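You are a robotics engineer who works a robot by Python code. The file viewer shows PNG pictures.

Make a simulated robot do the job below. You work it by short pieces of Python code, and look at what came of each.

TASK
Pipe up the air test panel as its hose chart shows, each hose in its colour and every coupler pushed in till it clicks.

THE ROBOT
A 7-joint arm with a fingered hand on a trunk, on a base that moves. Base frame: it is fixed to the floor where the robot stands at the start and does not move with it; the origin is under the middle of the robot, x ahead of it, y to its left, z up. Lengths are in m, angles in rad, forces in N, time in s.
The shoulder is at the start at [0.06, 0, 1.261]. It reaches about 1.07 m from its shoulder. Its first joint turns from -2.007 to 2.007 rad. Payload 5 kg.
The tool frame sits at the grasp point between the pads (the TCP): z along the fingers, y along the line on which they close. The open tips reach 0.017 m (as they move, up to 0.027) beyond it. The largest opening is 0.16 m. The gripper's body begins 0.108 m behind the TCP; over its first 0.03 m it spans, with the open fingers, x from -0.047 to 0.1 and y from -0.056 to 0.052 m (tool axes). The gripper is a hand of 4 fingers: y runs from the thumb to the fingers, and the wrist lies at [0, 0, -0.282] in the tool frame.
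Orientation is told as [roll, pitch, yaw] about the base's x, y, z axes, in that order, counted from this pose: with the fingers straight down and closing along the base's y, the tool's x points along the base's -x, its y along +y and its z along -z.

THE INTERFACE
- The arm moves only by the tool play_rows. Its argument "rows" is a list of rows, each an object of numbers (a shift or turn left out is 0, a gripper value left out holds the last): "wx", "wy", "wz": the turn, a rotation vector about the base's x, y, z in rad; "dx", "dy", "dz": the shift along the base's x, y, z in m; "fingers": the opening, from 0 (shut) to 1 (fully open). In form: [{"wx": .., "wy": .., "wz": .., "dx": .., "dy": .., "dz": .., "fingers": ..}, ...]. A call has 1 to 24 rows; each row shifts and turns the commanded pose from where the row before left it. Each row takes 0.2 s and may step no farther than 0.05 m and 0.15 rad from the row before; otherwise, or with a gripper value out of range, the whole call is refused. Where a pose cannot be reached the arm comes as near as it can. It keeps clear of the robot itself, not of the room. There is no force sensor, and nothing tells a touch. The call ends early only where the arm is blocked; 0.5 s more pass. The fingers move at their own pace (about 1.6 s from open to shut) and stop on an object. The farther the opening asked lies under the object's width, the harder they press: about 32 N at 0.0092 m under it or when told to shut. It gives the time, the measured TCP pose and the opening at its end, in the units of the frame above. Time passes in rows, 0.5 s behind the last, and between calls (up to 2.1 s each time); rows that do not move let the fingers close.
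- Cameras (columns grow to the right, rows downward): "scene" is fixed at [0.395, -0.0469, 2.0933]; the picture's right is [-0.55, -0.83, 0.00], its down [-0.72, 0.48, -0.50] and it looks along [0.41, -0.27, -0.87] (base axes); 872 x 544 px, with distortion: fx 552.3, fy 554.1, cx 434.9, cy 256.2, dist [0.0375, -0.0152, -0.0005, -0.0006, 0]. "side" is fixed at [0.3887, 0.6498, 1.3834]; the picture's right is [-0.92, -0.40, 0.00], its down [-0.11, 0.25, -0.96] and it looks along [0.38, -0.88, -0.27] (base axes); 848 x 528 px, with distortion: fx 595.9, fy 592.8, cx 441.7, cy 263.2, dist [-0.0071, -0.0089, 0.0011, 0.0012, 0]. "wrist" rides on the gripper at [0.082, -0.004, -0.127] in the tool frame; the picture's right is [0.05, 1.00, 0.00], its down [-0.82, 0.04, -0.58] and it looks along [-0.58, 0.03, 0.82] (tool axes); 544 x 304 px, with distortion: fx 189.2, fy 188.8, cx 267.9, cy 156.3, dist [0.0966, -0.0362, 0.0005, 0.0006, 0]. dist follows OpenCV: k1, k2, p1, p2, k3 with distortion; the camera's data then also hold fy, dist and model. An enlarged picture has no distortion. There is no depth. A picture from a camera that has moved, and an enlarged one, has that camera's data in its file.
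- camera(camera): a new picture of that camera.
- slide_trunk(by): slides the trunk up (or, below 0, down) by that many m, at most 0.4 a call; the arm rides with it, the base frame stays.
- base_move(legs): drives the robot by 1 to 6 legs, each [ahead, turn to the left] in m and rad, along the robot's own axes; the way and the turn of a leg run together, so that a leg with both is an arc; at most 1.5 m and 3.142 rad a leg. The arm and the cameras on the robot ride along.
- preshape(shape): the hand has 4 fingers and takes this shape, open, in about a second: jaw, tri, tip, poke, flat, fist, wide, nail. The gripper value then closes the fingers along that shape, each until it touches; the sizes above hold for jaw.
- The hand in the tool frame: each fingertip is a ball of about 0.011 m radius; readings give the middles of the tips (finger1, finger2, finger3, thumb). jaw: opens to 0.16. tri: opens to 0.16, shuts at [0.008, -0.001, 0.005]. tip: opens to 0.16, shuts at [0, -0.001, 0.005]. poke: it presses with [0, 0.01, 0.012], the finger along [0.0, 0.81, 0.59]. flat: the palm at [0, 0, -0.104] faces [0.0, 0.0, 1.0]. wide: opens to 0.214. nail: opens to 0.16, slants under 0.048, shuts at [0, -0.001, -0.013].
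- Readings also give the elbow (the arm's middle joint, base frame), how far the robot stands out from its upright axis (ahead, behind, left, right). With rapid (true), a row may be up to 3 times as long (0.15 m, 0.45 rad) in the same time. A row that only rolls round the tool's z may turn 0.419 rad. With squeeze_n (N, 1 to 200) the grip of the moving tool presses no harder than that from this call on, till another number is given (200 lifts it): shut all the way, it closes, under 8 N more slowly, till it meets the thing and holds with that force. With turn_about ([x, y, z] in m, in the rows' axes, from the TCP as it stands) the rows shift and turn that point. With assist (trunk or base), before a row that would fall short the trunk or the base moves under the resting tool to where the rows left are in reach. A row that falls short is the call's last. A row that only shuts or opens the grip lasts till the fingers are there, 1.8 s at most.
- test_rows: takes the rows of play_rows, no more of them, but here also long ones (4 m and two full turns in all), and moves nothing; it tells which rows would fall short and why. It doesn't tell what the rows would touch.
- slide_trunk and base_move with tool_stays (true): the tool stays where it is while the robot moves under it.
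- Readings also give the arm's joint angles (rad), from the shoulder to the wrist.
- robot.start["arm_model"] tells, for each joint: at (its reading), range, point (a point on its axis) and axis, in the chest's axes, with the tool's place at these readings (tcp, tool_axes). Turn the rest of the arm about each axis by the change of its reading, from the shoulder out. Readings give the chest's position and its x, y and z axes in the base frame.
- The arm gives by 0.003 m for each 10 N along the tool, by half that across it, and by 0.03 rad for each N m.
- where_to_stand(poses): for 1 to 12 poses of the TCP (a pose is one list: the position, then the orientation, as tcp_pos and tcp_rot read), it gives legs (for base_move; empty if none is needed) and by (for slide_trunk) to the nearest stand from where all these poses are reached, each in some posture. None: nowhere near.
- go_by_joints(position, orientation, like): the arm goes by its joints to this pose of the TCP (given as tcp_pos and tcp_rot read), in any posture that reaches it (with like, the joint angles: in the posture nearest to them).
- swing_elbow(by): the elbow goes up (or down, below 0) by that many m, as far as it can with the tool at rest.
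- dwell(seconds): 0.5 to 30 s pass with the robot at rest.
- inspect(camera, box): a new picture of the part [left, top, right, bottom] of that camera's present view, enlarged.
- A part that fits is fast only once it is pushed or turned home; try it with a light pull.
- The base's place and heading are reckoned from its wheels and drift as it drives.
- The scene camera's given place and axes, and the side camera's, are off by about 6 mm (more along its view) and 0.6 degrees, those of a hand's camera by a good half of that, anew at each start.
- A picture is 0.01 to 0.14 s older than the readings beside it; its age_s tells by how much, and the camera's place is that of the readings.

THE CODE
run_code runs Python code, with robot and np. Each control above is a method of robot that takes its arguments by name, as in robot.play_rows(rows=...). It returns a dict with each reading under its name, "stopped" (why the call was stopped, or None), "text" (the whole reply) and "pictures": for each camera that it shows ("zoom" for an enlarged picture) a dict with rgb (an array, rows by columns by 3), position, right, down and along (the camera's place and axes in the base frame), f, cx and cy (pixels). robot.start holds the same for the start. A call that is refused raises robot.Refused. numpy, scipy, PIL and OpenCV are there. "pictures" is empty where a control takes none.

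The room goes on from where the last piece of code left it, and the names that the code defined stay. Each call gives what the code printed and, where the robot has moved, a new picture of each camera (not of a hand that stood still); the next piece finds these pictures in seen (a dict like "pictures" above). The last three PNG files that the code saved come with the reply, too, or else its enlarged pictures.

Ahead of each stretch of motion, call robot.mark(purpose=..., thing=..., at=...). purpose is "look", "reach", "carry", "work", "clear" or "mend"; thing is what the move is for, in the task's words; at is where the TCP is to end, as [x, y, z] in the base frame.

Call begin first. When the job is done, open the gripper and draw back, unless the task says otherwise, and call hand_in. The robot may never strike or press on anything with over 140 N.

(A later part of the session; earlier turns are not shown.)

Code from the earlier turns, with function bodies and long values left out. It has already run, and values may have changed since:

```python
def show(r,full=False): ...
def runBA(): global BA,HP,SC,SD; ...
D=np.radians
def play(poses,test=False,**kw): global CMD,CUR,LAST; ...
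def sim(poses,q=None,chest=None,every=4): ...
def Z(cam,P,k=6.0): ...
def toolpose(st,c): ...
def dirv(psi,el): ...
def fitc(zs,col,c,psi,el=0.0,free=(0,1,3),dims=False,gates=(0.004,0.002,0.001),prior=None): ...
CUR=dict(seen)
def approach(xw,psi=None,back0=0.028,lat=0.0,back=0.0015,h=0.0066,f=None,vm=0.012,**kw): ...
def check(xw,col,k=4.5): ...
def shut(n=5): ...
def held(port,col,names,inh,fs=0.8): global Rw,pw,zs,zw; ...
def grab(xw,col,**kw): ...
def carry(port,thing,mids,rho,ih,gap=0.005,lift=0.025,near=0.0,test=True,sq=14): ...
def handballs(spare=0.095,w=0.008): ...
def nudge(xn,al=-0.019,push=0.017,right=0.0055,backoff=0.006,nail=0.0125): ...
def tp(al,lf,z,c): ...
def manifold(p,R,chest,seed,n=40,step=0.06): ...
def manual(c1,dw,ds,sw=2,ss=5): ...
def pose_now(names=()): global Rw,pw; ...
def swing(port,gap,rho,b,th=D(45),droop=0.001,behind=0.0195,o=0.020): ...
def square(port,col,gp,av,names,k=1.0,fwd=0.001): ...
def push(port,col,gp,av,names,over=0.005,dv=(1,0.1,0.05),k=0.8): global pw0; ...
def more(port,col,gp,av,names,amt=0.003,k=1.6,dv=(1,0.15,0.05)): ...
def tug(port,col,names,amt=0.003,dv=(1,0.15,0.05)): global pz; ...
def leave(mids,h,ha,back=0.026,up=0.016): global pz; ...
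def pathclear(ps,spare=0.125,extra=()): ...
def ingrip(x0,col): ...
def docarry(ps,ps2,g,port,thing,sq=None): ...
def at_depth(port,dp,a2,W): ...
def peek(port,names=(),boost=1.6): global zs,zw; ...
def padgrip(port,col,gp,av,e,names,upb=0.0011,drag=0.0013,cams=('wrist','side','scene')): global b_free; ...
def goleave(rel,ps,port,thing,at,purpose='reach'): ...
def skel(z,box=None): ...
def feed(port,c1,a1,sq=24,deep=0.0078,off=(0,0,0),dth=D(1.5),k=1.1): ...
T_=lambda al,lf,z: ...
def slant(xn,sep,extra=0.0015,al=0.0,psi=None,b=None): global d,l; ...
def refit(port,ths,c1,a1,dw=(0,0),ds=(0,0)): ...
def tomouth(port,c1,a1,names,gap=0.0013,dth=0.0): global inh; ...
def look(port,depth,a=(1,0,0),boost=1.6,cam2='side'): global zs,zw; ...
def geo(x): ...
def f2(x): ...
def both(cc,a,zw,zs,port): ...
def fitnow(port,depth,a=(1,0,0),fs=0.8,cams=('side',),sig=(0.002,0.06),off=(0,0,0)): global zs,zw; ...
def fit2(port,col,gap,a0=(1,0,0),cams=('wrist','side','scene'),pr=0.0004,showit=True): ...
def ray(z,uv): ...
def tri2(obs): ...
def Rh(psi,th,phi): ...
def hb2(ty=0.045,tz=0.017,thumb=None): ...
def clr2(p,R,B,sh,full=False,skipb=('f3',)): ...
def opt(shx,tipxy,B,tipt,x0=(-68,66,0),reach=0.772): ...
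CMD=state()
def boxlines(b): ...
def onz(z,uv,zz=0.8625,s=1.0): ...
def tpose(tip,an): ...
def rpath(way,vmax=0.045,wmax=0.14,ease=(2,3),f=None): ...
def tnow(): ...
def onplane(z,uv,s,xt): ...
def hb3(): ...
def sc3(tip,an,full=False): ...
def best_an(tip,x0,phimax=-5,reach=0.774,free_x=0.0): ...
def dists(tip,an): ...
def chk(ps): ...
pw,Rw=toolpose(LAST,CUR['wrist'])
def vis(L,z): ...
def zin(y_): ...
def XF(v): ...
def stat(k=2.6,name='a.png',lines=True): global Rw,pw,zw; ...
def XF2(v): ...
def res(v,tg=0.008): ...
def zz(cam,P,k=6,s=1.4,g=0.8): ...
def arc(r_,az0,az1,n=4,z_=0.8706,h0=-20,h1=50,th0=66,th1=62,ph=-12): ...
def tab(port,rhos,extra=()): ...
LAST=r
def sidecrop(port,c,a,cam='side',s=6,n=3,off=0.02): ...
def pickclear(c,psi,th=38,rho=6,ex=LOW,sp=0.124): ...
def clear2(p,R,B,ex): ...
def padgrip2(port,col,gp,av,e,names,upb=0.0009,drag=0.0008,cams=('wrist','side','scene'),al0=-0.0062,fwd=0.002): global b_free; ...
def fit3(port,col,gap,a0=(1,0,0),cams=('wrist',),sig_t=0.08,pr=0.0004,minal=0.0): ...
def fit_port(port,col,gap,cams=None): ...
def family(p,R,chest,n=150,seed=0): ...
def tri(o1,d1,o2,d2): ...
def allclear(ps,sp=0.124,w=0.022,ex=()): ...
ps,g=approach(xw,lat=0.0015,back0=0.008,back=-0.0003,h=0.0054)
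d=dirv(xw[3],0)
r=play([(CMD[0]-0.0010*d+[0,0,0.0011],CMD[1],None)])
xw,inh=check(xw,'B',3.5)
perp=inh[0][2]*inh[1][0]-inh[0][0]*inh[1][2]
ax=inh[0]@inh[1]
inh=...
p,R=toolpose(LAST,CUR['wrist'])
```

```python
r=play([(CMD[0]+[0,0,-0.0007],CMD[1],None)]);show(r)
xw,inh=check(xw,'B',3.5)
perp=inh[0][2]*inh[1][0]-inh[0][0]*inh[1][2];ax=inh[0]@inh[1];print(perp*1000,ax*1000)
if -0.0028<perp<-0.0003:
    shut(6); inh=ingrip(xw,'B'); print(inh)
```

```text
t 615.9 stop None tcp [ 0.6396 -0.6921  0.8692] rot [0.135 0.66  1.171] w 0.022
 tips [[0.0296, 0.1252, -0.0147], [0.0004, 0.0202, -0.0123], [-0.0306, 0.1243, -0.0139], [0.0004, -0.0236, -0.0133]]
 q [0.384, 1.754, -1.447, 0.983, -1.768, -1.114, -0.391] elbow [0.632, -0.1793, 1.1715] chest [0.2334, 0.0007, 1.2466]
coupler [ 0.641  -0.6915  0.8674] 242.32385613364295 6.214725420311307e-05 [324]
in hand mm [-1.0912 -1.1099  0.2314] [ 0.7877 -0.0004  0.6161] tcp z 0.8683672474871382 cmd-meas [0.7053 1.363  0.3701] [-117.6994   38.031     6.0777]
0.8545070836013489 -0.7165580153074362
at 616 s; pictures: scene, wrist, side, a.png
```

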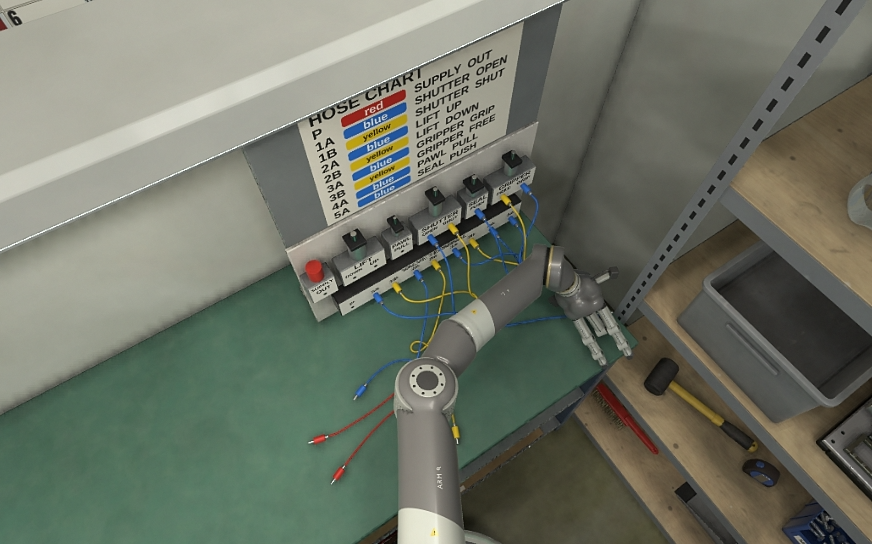

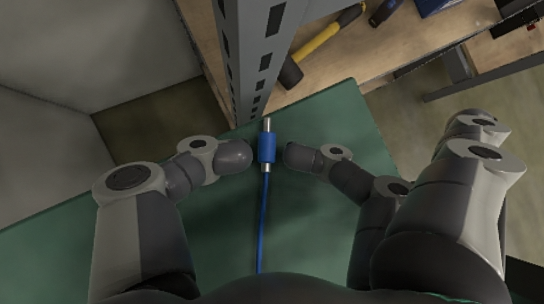

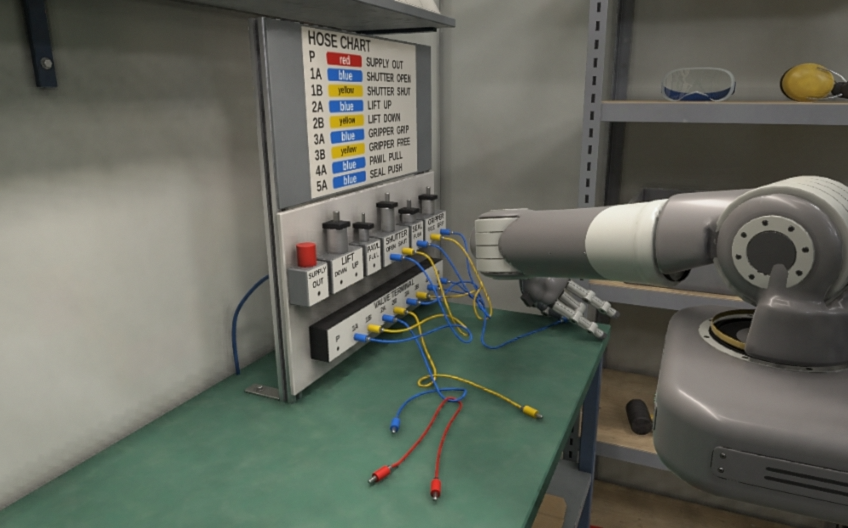

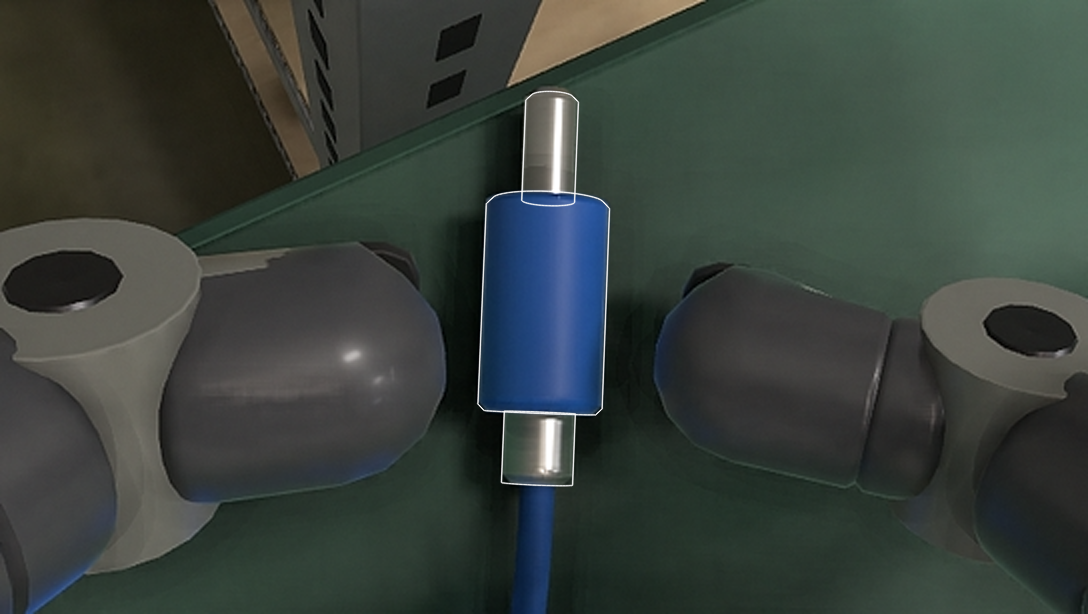

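```python
r=play([(CMD[0]+[0,0,-0.0017],CMD[1],None)]);show(r)
xw,inh=check(xw,'B',3.5)
perp=inh[0][2]*inh[1][0]-inh[0][0]*inh[1][2];ax=inh[0]@inh[1];print(perp*1000,ax*1000)
if -0.0032<perp<-0.0003:
    shut(6); inh=ingrip(xw,'B'); print(inh)
```

```text
t 616.5 stop None tcp [ 0.6397 -0.6912  0.8663] rot [0.135 0.66  1.171] w 0.022
 tips [[0.0296, 0.1252, -0.0147], [0.0004, 0.0202, -0.0123], [-0.0306, 0.1243, -0.0139], [0.0004, -0.0236, -0.0133]]
 q [0.387, 1.756, -1.447, 0.977, -1.768, -1.114, -0.387] elbow [0.6297, -0.1775, 1.1704] chest [0.2334, 0.0008, 1.2466]
coupler [ 0.6402 -0.6917  0.8674] 242.7156879324164 0.00011087940959235933 [330]
in hand mm [ 0.7457 -0.6094 -2.1457] [ 0.7877 -0.0065  0.6161] tcp z 0.8653280252391726 cmd-meas [1.4167 1.5977 1.7093] [-117.6604   38.0707    6.1111]
-2.149526665040904 -0.7305603985088158
width 0.0058 t 617.8
in hand [ 0.6273 -2.0858 -2.2498] [ 0.7873 -0.      0.6166]
(array([ 0.0001, -0.0021, -0.001 ]), array([0.8284, 0.012 , 0.5601]))
at 618 s; pictures: scene, wrist, side, a.png
```

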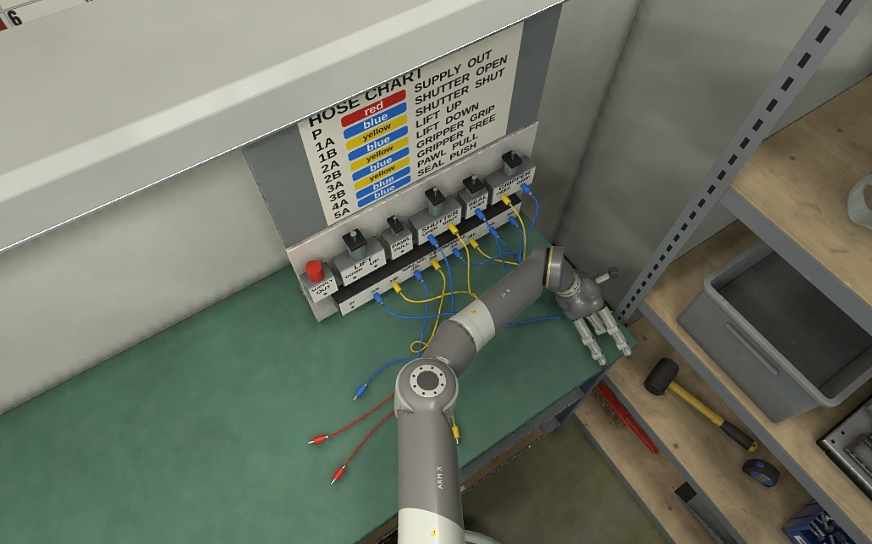

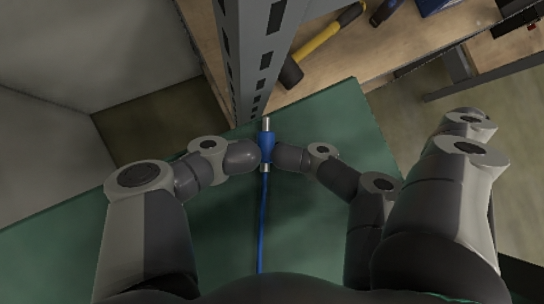

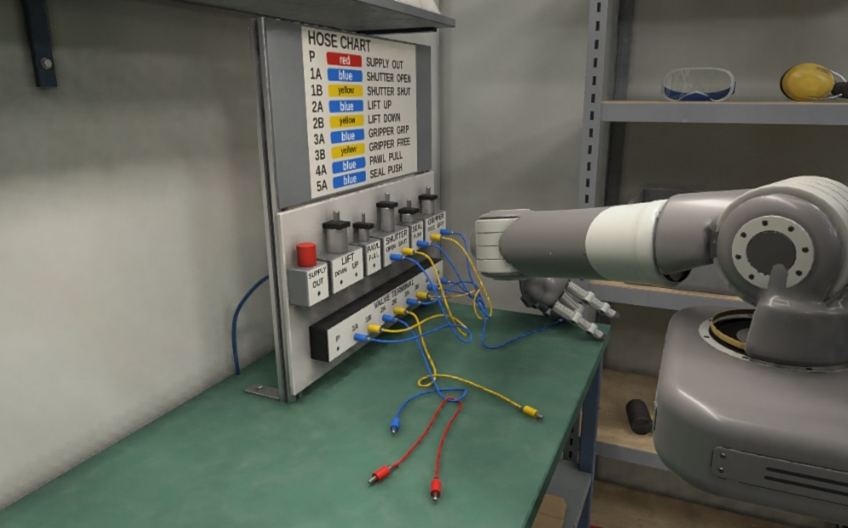

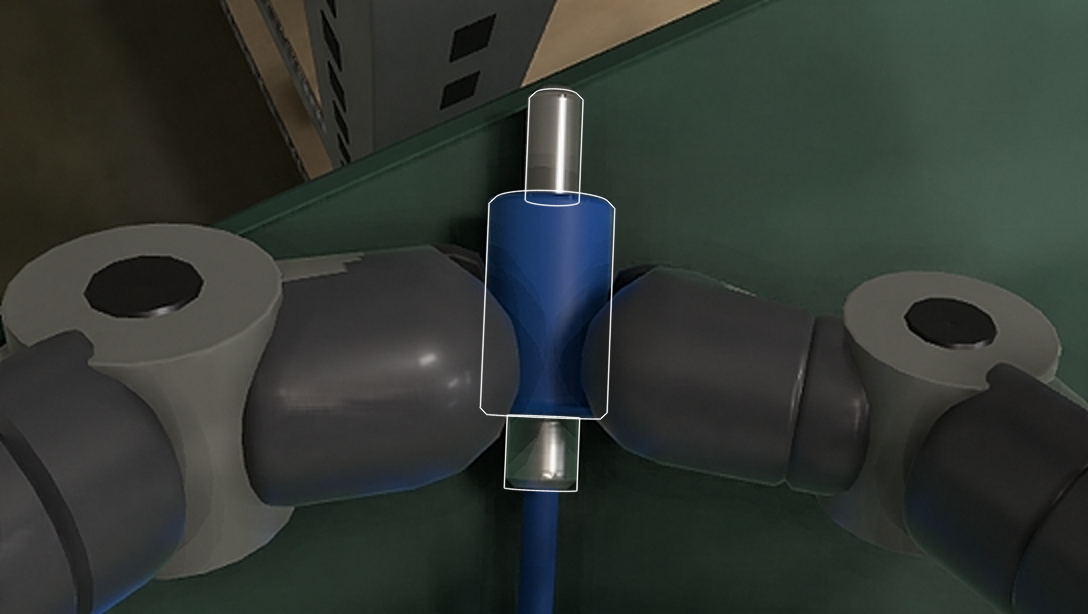

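```python
mids=[([0.648,-0.648,0.928],[237,37,6]),([0.630,-0.56,0.975],[202,28,7]),([0.655,-0.44,1.025],[125,27,10]),([0.77,-0.36,1.065],[35,30,30])]
ps,ps2,g=carry('PULL','',mids,D(47),inh,near=4.2)
q=sim(ps+ps2)
print(allclear(ps+ps2,sp=0.105,w=0.008,ex=('OPEN','SHUT','PUSH','FREE','GRIP')))
play(ps+ps2,test=True)
print([round(float(np.linalg.norm(p-0.02*(R@inh[1])-(HP['4A']-[0.032,0,0]))),3) for p,R,f in ps])
```

```text
33 5
0 [ 0.37  1.74 -1.45  1.   -1.77 -1.12 -0.4 ] 0.0 elbow [ 0.63 -0.17  1.18] wrist [ 0.74 -0.55  1.1 ]
4 [ 0.28  1.57 -1.41  1.1  -1.79 -1.46 -0.04] 0.0 elbow [ 0.65 -0.14  1.24] wrist [ 0.77 -0.52  1.19]
8 [ 0.37  1.43 -1.28  1.01 -1.73 -1.87  0.64] 0.0 elbow [ 0.64 -0.17  1.29] wrist [ 0.77 -0.54  1.23]
12 [ 0.46  1.32 -1.1   0.98 -1.61 -2.15  1.34] 0.0 elbow [ 0.62 -0.2   1.33] wrist [ 0.75 -0.57  1.25]
16 [ 0.48  1.19 -1.    1.15 -1.48 -2.19  1.83] 0.0 elbow [ 0.6  -0.2   1.37] wrist [ 0.69 -0.57  1.27]
20 [ 0.43  1.04 -0.99  1.45 -1.35 -2.03  2.1 ] 0.0 elbow [ 0.59 -0.17  1.42] wrist [ 0.63 -0.54  1.28]
24 [ 0.23  0.9  -1.07  1.84 -1.17 -1.7   2.19] 0.0 elbow [ 0.59 -0.1   1.47] wrist [ 0.58 -0.45  1.29]
28 [-0.19  0.83 -1.18  2.17 -0.84 -1.18  2.17] 0.0001 elbow [0.59 0.02 1.5 ] wrist [ 0.6  -0.3   1.27]
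32 [-0.6   1.07 -1.2   2.1  -0.47 -0.49  2.19] 0.0 elbow [0.6  0.17 1.42] wrist [ 0.72 -0.16  1.23]
36 [-0.56  1.07 -1.15  1.99 -0.54 -0.4   2.21] 0.0001 elbow [0.61 0.15 1.42] wrist [ 0.76 -0.16  1.23]
37 [-0.55  1.07 -1.15  1.98 -0.55 -0.39  2.21] 0.0 elbow [0.61 0.15 1.42] wrist [ 0.76 -0.16  1.23]
[(1, 'bench'), (22, 'bench'), (44, 'bench'), (65, 'bench'), (78, 'bench'), (89, 'bench'), (98, 'bench'), (106, 'bench'), (114, 'bench'), (121, 'bench'), (127, 'bench'), (133, 'bench'), (139, 'bench'), (144, 'bench'), (148, 'bench'), (152, 'bench'), (148, 'OPEN'), (138, 'OPEN'), (129, 'OPEN'), (122, 'SHUT'), (114, 'SHUT'), (109, 'SHUT'), (106, 'SHUT'), (101, 'OPEN'), (98, 'OPEN'), (95, 'OPEN'), (93, 'OPEN'), (91, 'OPEN'), (87, 'OPEN'), (82, 'OPEN'), (67, 'cshcap'), (49, 'cshcap'), (40, 'cshcap'), (30, 'cshcap'), (22, 'cshcap'), (16, 'cshcap'), (13, 'cshcap'), (12, 'cshcap')]
every row is in reach
fingertips at the last pose, as now bent (base frame): [[0.939, -0.389, 1.17], [0.913, -0.327, 1.08], [0.889, -0.414, 1.148], [0.911, -0.306, 1.06]]
[0.291, 0.283, 0.268, 0.261, 0.262, 0.265, 0.269, 0.271, 0.272, 0.273, 0.274, 0.276, 0.278, 0.28, 0.283, 0.285, 0.288, 0.291, 0.292, 0.293, 0.294, 0.293, 0.293, 0.292, 0.291, 0.29, 0.289, 0.287, 0.286, 0.283, 0.281, 0.281, 0.282]
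at 618 s; pictures: scene, wrist, side
```

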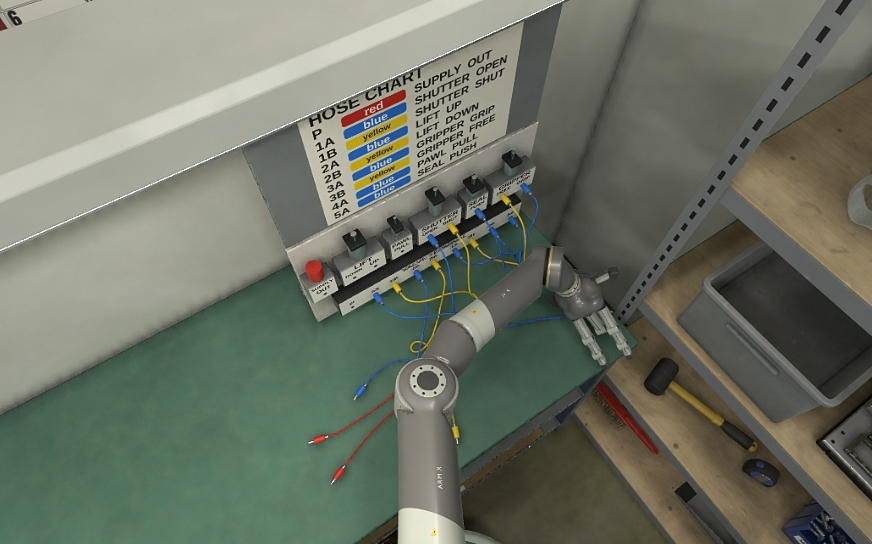

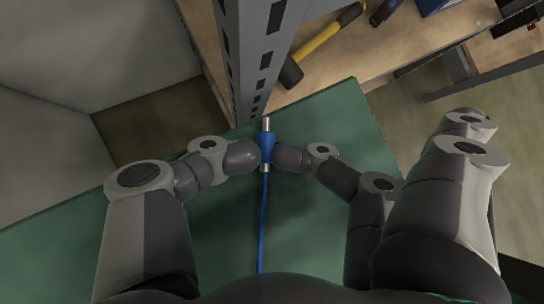

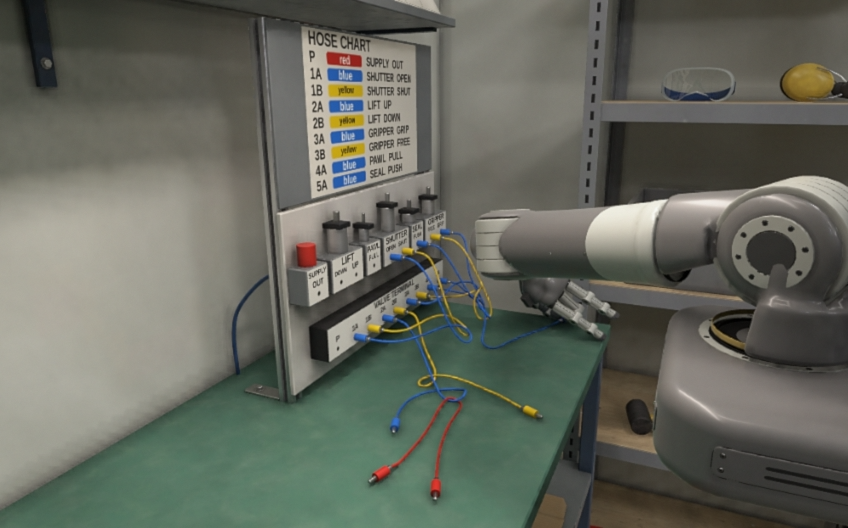

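```python
robot.mark(purpose='carry',thing='blue hose coupler to port PULL',at=g.tolist())
play(ps[:5]); play(ps[5:],squeeze_n=9); r=play(ps2); show(r)
names=['UP','DOWN']
c1,a1=held('PULL','B',names,inh); sidecrop('PULL',c1,a1)
```

```text
t 627.6 stop None tcp [ 0.9182 -0.3268  1.0661] rot [ 0.911  0.386 -2.678] w 0.0037
 tips [[0.03, 0.1037, 0.0003], [-0.0008, 0.0114, -0.011], [-0.0304, 0.1041, -0.0005], [0.0, -0.017, -0.014]]
 q [-0.555, 1.077, -1.154, 1.981, -0.538, -0.393, 2.215] elbow [0.6079, 0.1571, 1.4149] chest [0.2327, 0.0011, 1.2478]
UP [  5. -13.] | DOWN [  3.8 -19.7] | 
tip-hole mm [-6.187  -1.0721 -0.8223] axis [0.9934 0.1041 0.0484] in hand [-1.0478 -1.8555  2.1798] [ 0.8844 -0.0267  0.4659] cmd-meas [ 2.37    0.9789 -0.1284] pnp 1.0
at 628 s; pictures: scene, wrist, side, a.png, b.png
```

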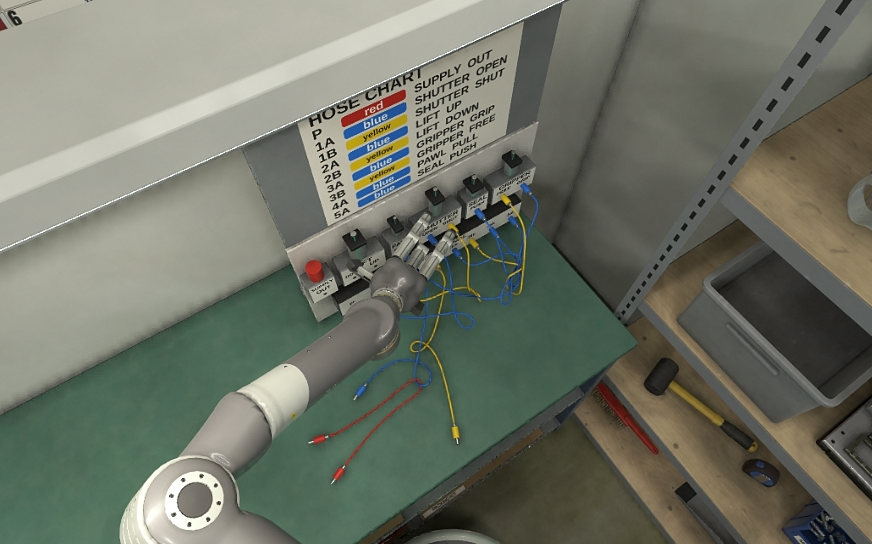

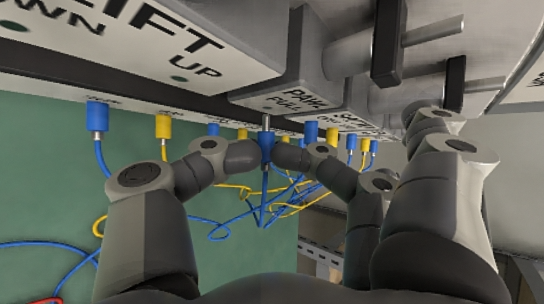

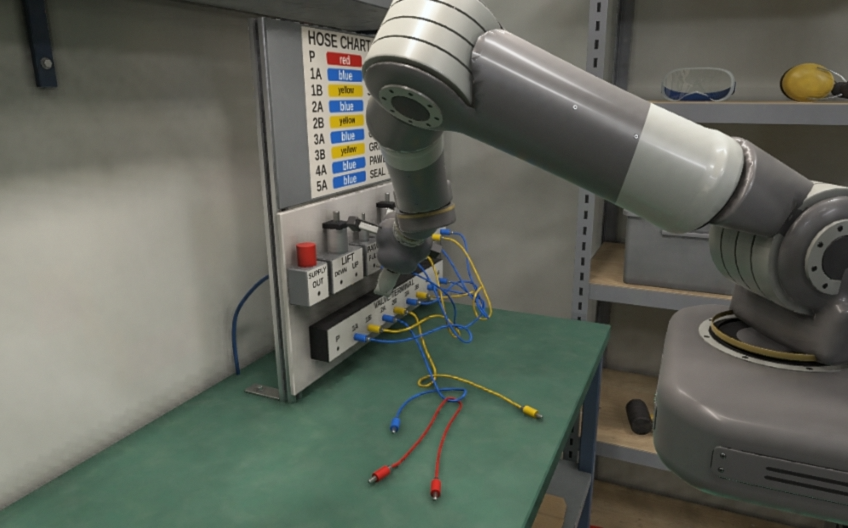

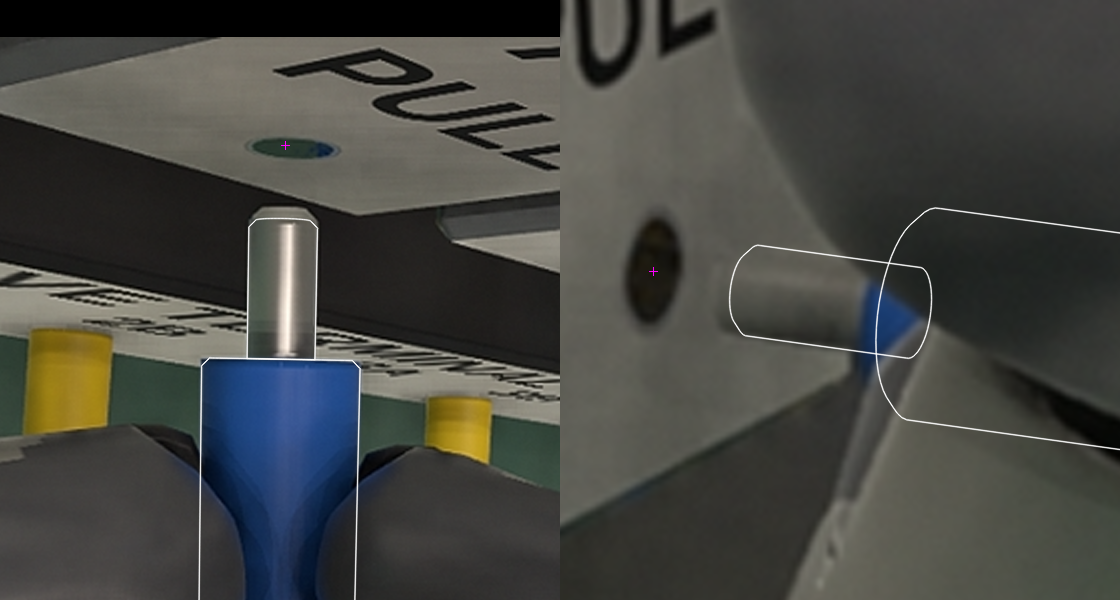

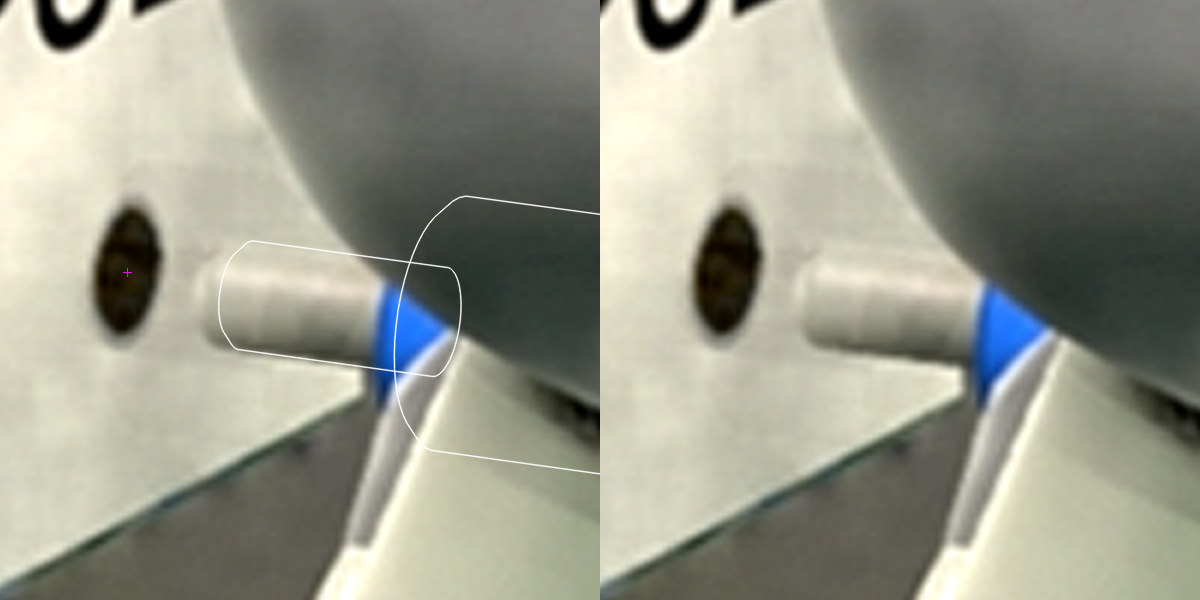

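```python
c2=manual(c1,(-8,-3),(-17,-1))
th=D(29);av=Rw@np.array([np.cos(th),-0.015,np.sin(th)]);av/=np.linalg.norm(av);print(av,(c2+av*0.024-HP['PULL'])*1000)
c1,a1=tomouth('PULL',c2,av,names,gap=0.0018,dth=D(-3.0)); sidecrop('PULL',c1,a1)
```

```text
shift mm [0.232  1.7902 0.5484] resid px [-0.724  -0.6598  0.5694 -0.4353]
[0.9958 0.0807 0.0425] [-5.8964  0.1561 -0.414 ]
clear (np.float64(0.009965916395366528), 'nail1', 'cshcap')
t 628.4 stop None tcp [ 0.9222 -0.326   1.0664] rot [ 0.896  0.352 -2.72 ] w 0.004
 tips [[0.03, 0.1037, 0.0003], [-0.0008, 0.0114, -0.011], [-0.0299, 0.1044, 0.0], [0.0, -0.017, -0.014]]
 q [-0.529, 1.023, -1.1, 1.937, -0.653, -0.251, 2.213] elbow [0.606, 0.1435, 1.4323] chest [0.2326, 0.0011, 1.2478]
[ 1.0081 30.3275 46.9956]
UP [  1.7 -11.1] | DOWN [  0.6 -19. ] | 
cmd-meas [2.6279 1.2025 0.4673]
tip-hole mm [-2.0594 -0.333  -0.6492] axis [0.9991 0.0431 0.0055]
at 628 s; pictures: scene, wrist, side, a.png, b.png
```

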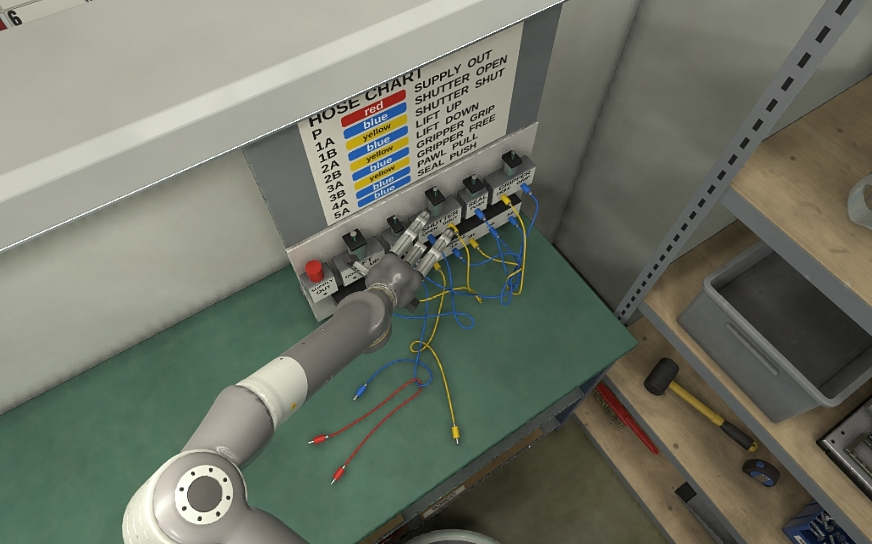

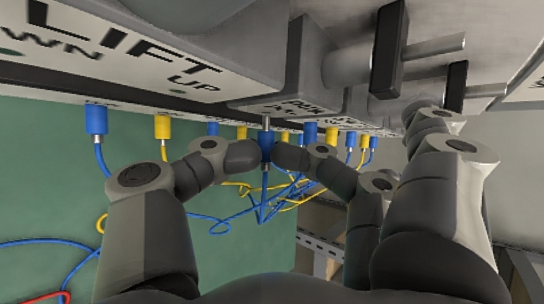

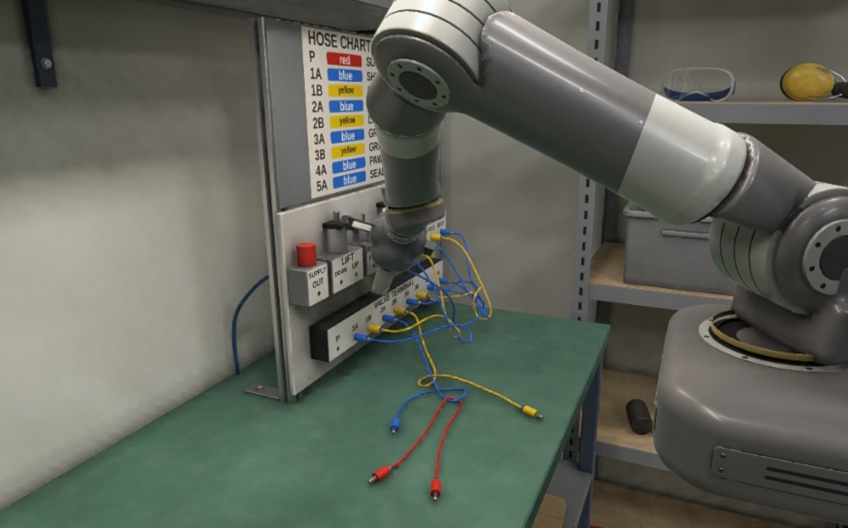

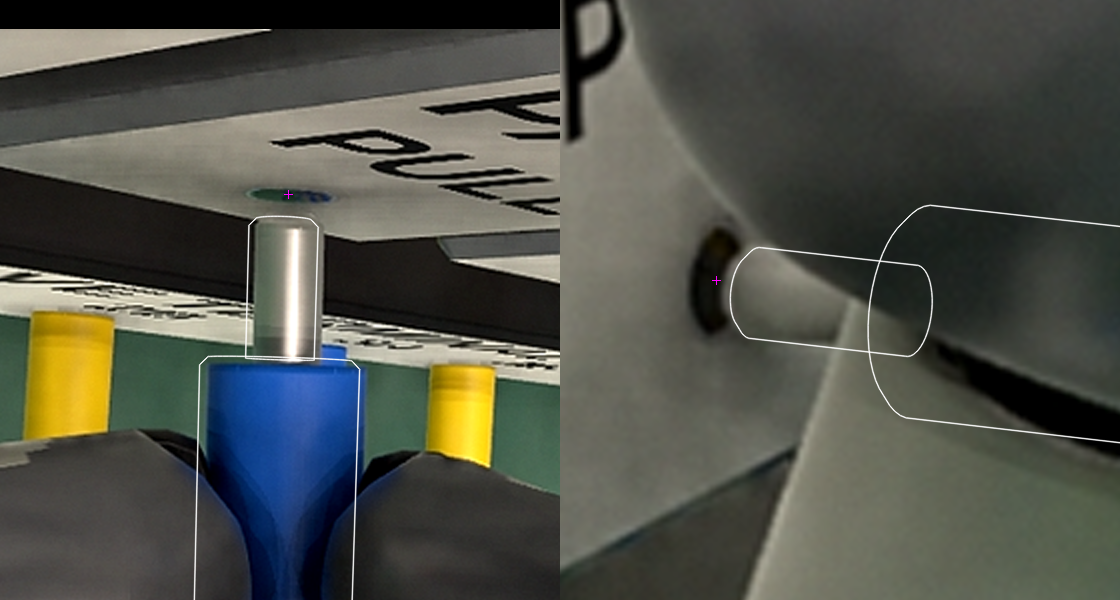

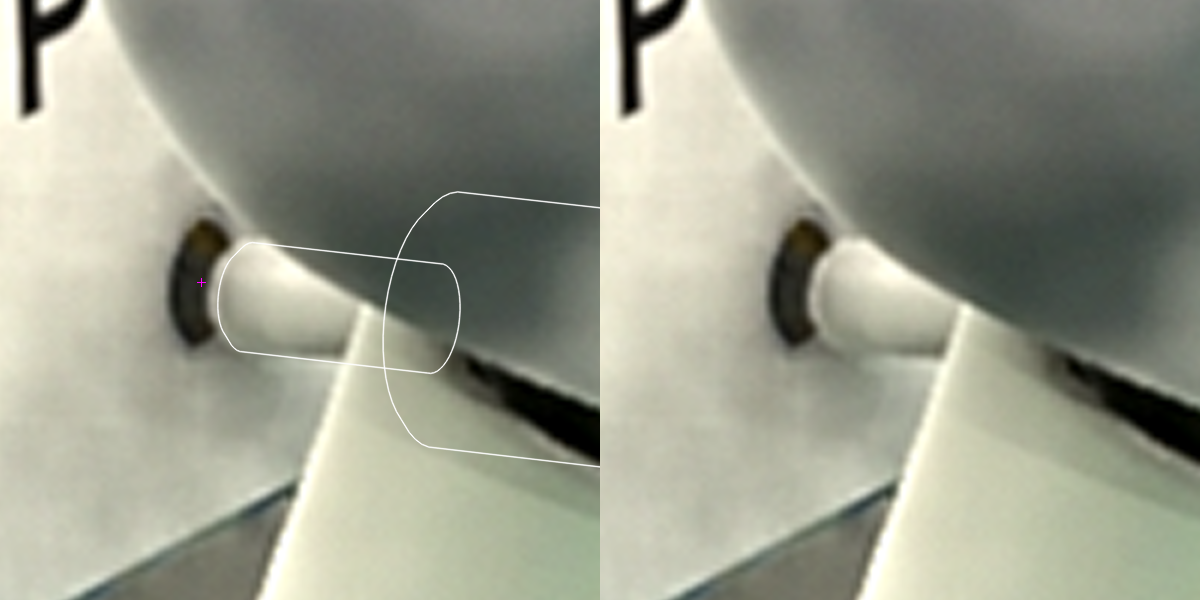

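```python
c2=manual(c1,(4,2),(-3,-3));print((c2+a1*0.024-HP['PULL'])*1000)
feed('PULL',c2,a1,sq=22,deep=0.007,dth=D(1.5),k=1.0)
pose_now(names); look('PULL',0.005)
```

```text
shift mm [0.0063 0.1495 0.3389] resid px [-2.2831 -1.9065  1.6723 -1.4272]
[-2.0531 -0.1835 -0.3103]
t 630.6 stop None tcp [ 0.9318 -0.3239  1.0669] rot [ 0.907  0.366 -2.702] w 0.0036
 tips [[0.0301, 0.0946, 0.0042], [-0.0008, 0.0114, -0.011], [-0.0305, 0.0959, 0.004], [-0.0002, -0.0165, -0.0128]]
 q [-0.538, 1.058, -1.119, 1.925, -0.637, -0.291, 2.25] elbow [0.6089, 0.1445, 1.4218] chest [0.2325, 0.001, 1.2482]
DOWN [ -0.2 -23.1] | 
cmd-meas [2.509  1.0538 0.6471]
in hand [-1.7121 -2.3036 -0.2748]
at 631 s; pictures: scene, wrist, side, a.png
```

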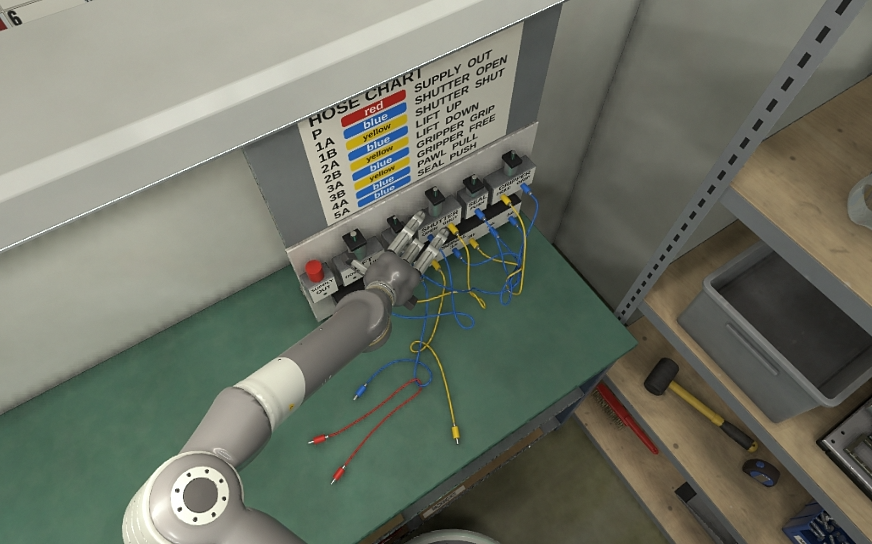

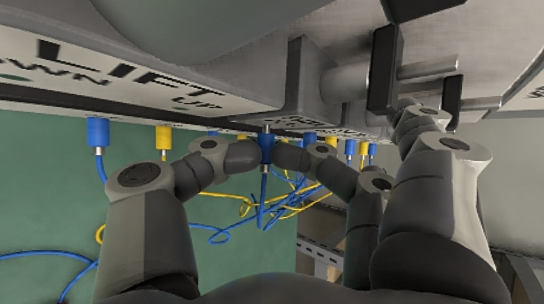

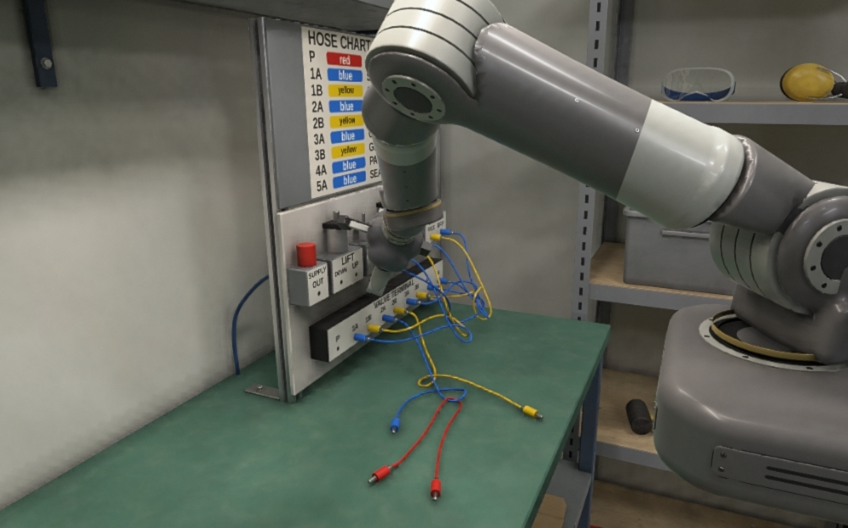

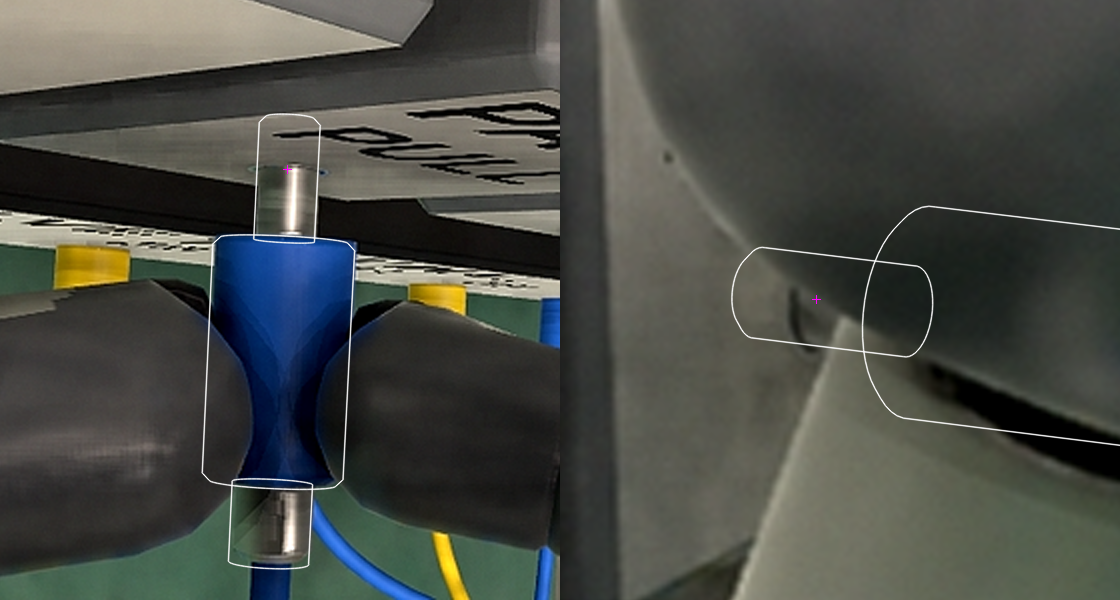

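```python
tab('PULL',(46,48,50,52),extra=('OPEN','SHUT'))
for rho in (48,49,50,51):
    ps=swing('PULL',0.0062,D(rho),b=[0.0015,0.0012,0.001],th=D(50),droop=0.0015,behind=0.0185)
    print(rho,allclear(ps,sp=0.124,ex=('OPEN','SHUT')))
```

```text
nail stage (TCP 19 mm out): th 26,32,38 x spare .097,.11,.125
46 [[-4, -4, -4], [7, 7, 6], [11, 11, 8]]
48 [[-2, -2, -2], [6, 8, 8], [9, 15, 12]]
50 [[1, 1, 1], [4, 11, 11], [8, 17, 16]]
52 [[0, 5, 5], [3, 13, 13], [6, 16, 20]]
pad stage: th 45,52,60,68
46 [[10, 5, 0], [12, 7, 2], [8, 9, 4], [3, 11, 7]]
48 [[9, 8, 4], [12, 11, 6], [8, 13, 8], [3, 14, 11]]
50 [[7, 12, 8], [10, 14, 10], [8, 17, 12], [3, 16, 15]]
52 [[5, 13, 12], [8, 16, 14], [9, 19, 17], [5, 17, 19]]
48 [(7, 'clcap'), (8, 'cshcap'), (8, 'cshcap'), (7, 'cshcap'), (7, 'cshcap'), (8, 'cshcap')]
49 [(7, 'clcap'), (8, 'cshcap'), (9, 'cshcap'), (9, 'cshcap'), (9, 'cshcap'), (9, 'cshcap')]
50 [(7, 'clcap'), (9, 'cshcap'), (9, 'cshcap'), (10, 'cshcap'), (11, 'cshcap'), (11, 'cshcap')]
51 [(7, 'clcap'), (9, 'cshcap'), (10, 'cshcap'), (11, 'pawl'), (11, 'pawl'), (11, 'pawl')]
at 631 s; pictures: none, as the robot has not moved
```

```python
ps=swing('PULL',0.0062,D(49.5),b=[0.0015,0.0012,0.001],th=D(50),droop=0.0015,behind=0.0185); r=play(ps); show(r)
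FC=('wrist','side'); pose_now(names); gp,av,e=fit_port('PULL','B',0.0062,('wrist','side'))
```

```text
t 633.0 stop None tcp [ 0.9356 -0.3285  1.0568] rot [ 1.071  0.518 -2.407] w 0.0187
 tips [[0.0302, 0.1233, -0.0156], [-0.0002, 0.0194, -0.0106], [-0.0302, 0.1189, -0.0101], [0.0002, -0.0219, -0.0138]]
 q [-0.531, 1.302, -1.213, 2.049, -0.031, -0.92, 2.189] elbow [0.6374, 0.1608, 1.3363] chest [0.2332, 0.0004, 1.2472]
UP [ -0.5 -14.5] | 
cmd-meas [ 0.5425 -0.2083  2.1066]
gap 6.1 yaw 1.6 pitch 2.5 inplane 2.8| pinch-axis up -0.2 y -2.6 along -4.7| pinch-hole [-22.6483   0.8007  -3.2527] nuis [-0.46   -0.0182  0.0081 -0.0318] [372, 137]
at 633 s; pictures: scene, wrist, side, a.png
```

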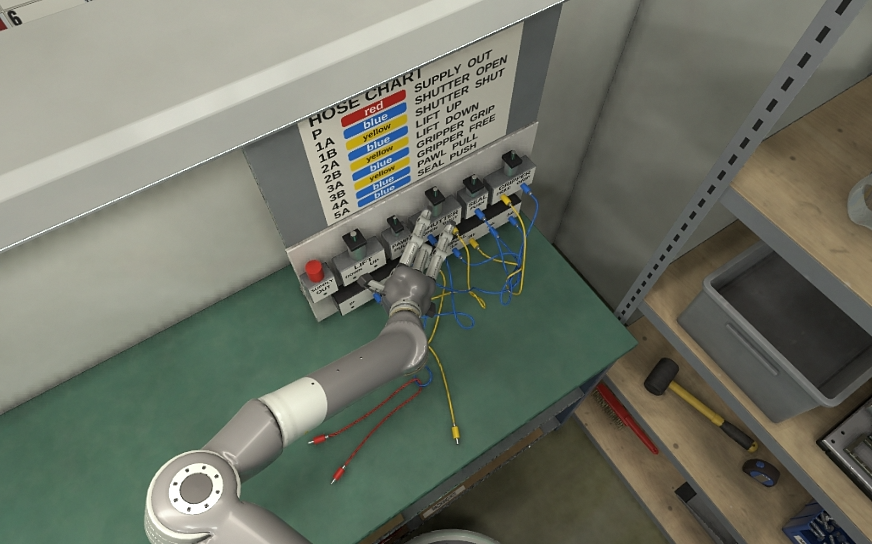

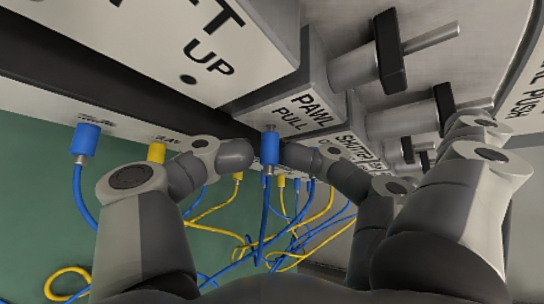

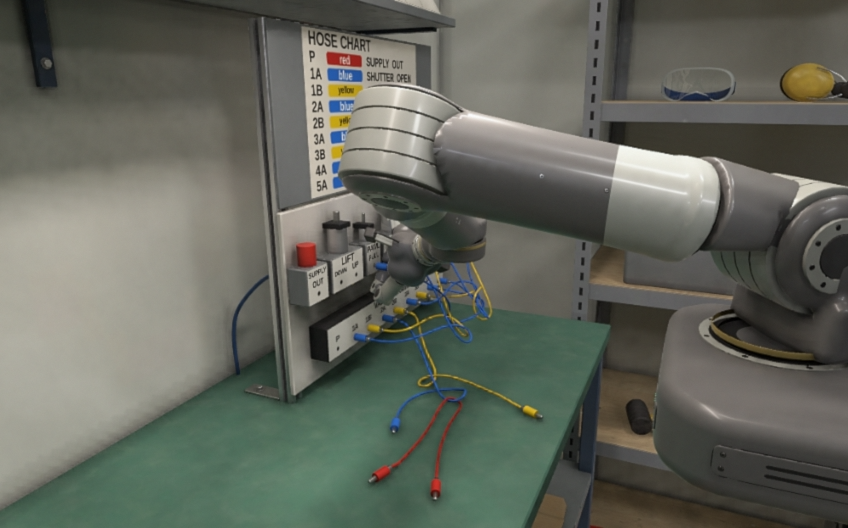

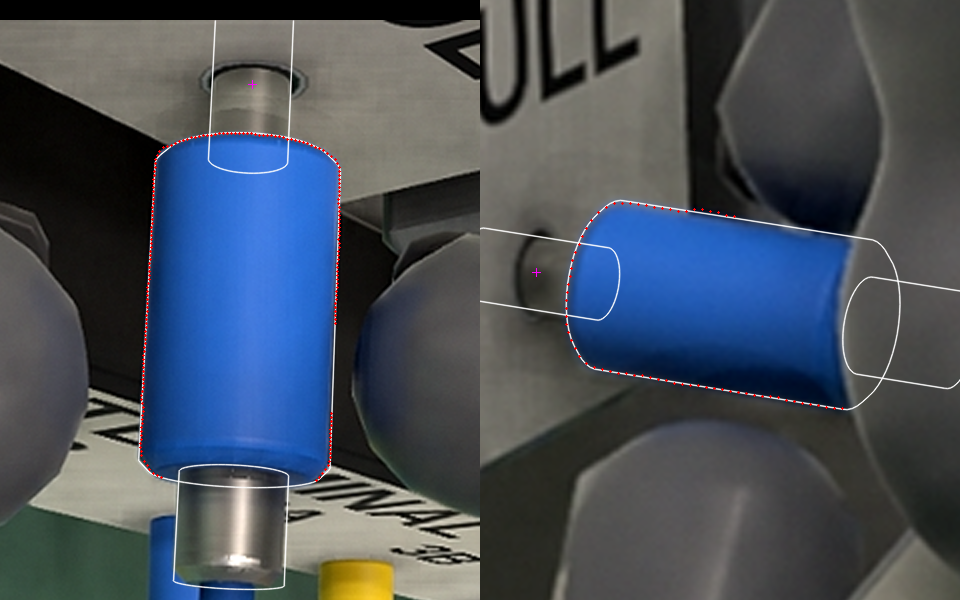

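```python
e2=e-0.45*(e@Rw[:,1])*Rw[:,1]
gp,av,e=padgrip2('PULL','B',gp,av,e2,names,upb=0.0003,drag=0.0005,cams=('wrist','side'))
```

```text
t 634.2 stop None tcp [ 0.9353 -0.3292  1.0603] rot [ 1.072  0.521 -2.407] w 0.0085
 tips [[0.0293, 0.1142, -0.0068], [0.0, 0.0129, -0.0126], [-0.0294, 0.1123, -0.0046], [-0.0001, -0.0165, -0.0155]]
 q [-0.529, 1.293, -1.215, 2.051, -0.037, -0.918, 2.187] elbow [0.6346, 0.1585, 1.3399] chest [0.2329, 0.0002, 1.2471]
UP [  1.9 -19.4] | DOWN [11.3 -1. ] | 
cmd-meas [ 1.7166 -0.001   0.7142]
gap 5.5 yaw -0.3 pitch -1.5 inplane -1.2| pinch-axis up 1.1 y -1.0 along -7.2| pinch-hole [-24.7727   1.6693   0.722 ] nuis [ 0.0038 -0.3601  0.3433 -0.1469] [220, 79]
at 634 s; pictures: scene, wrist, side, a.png
```

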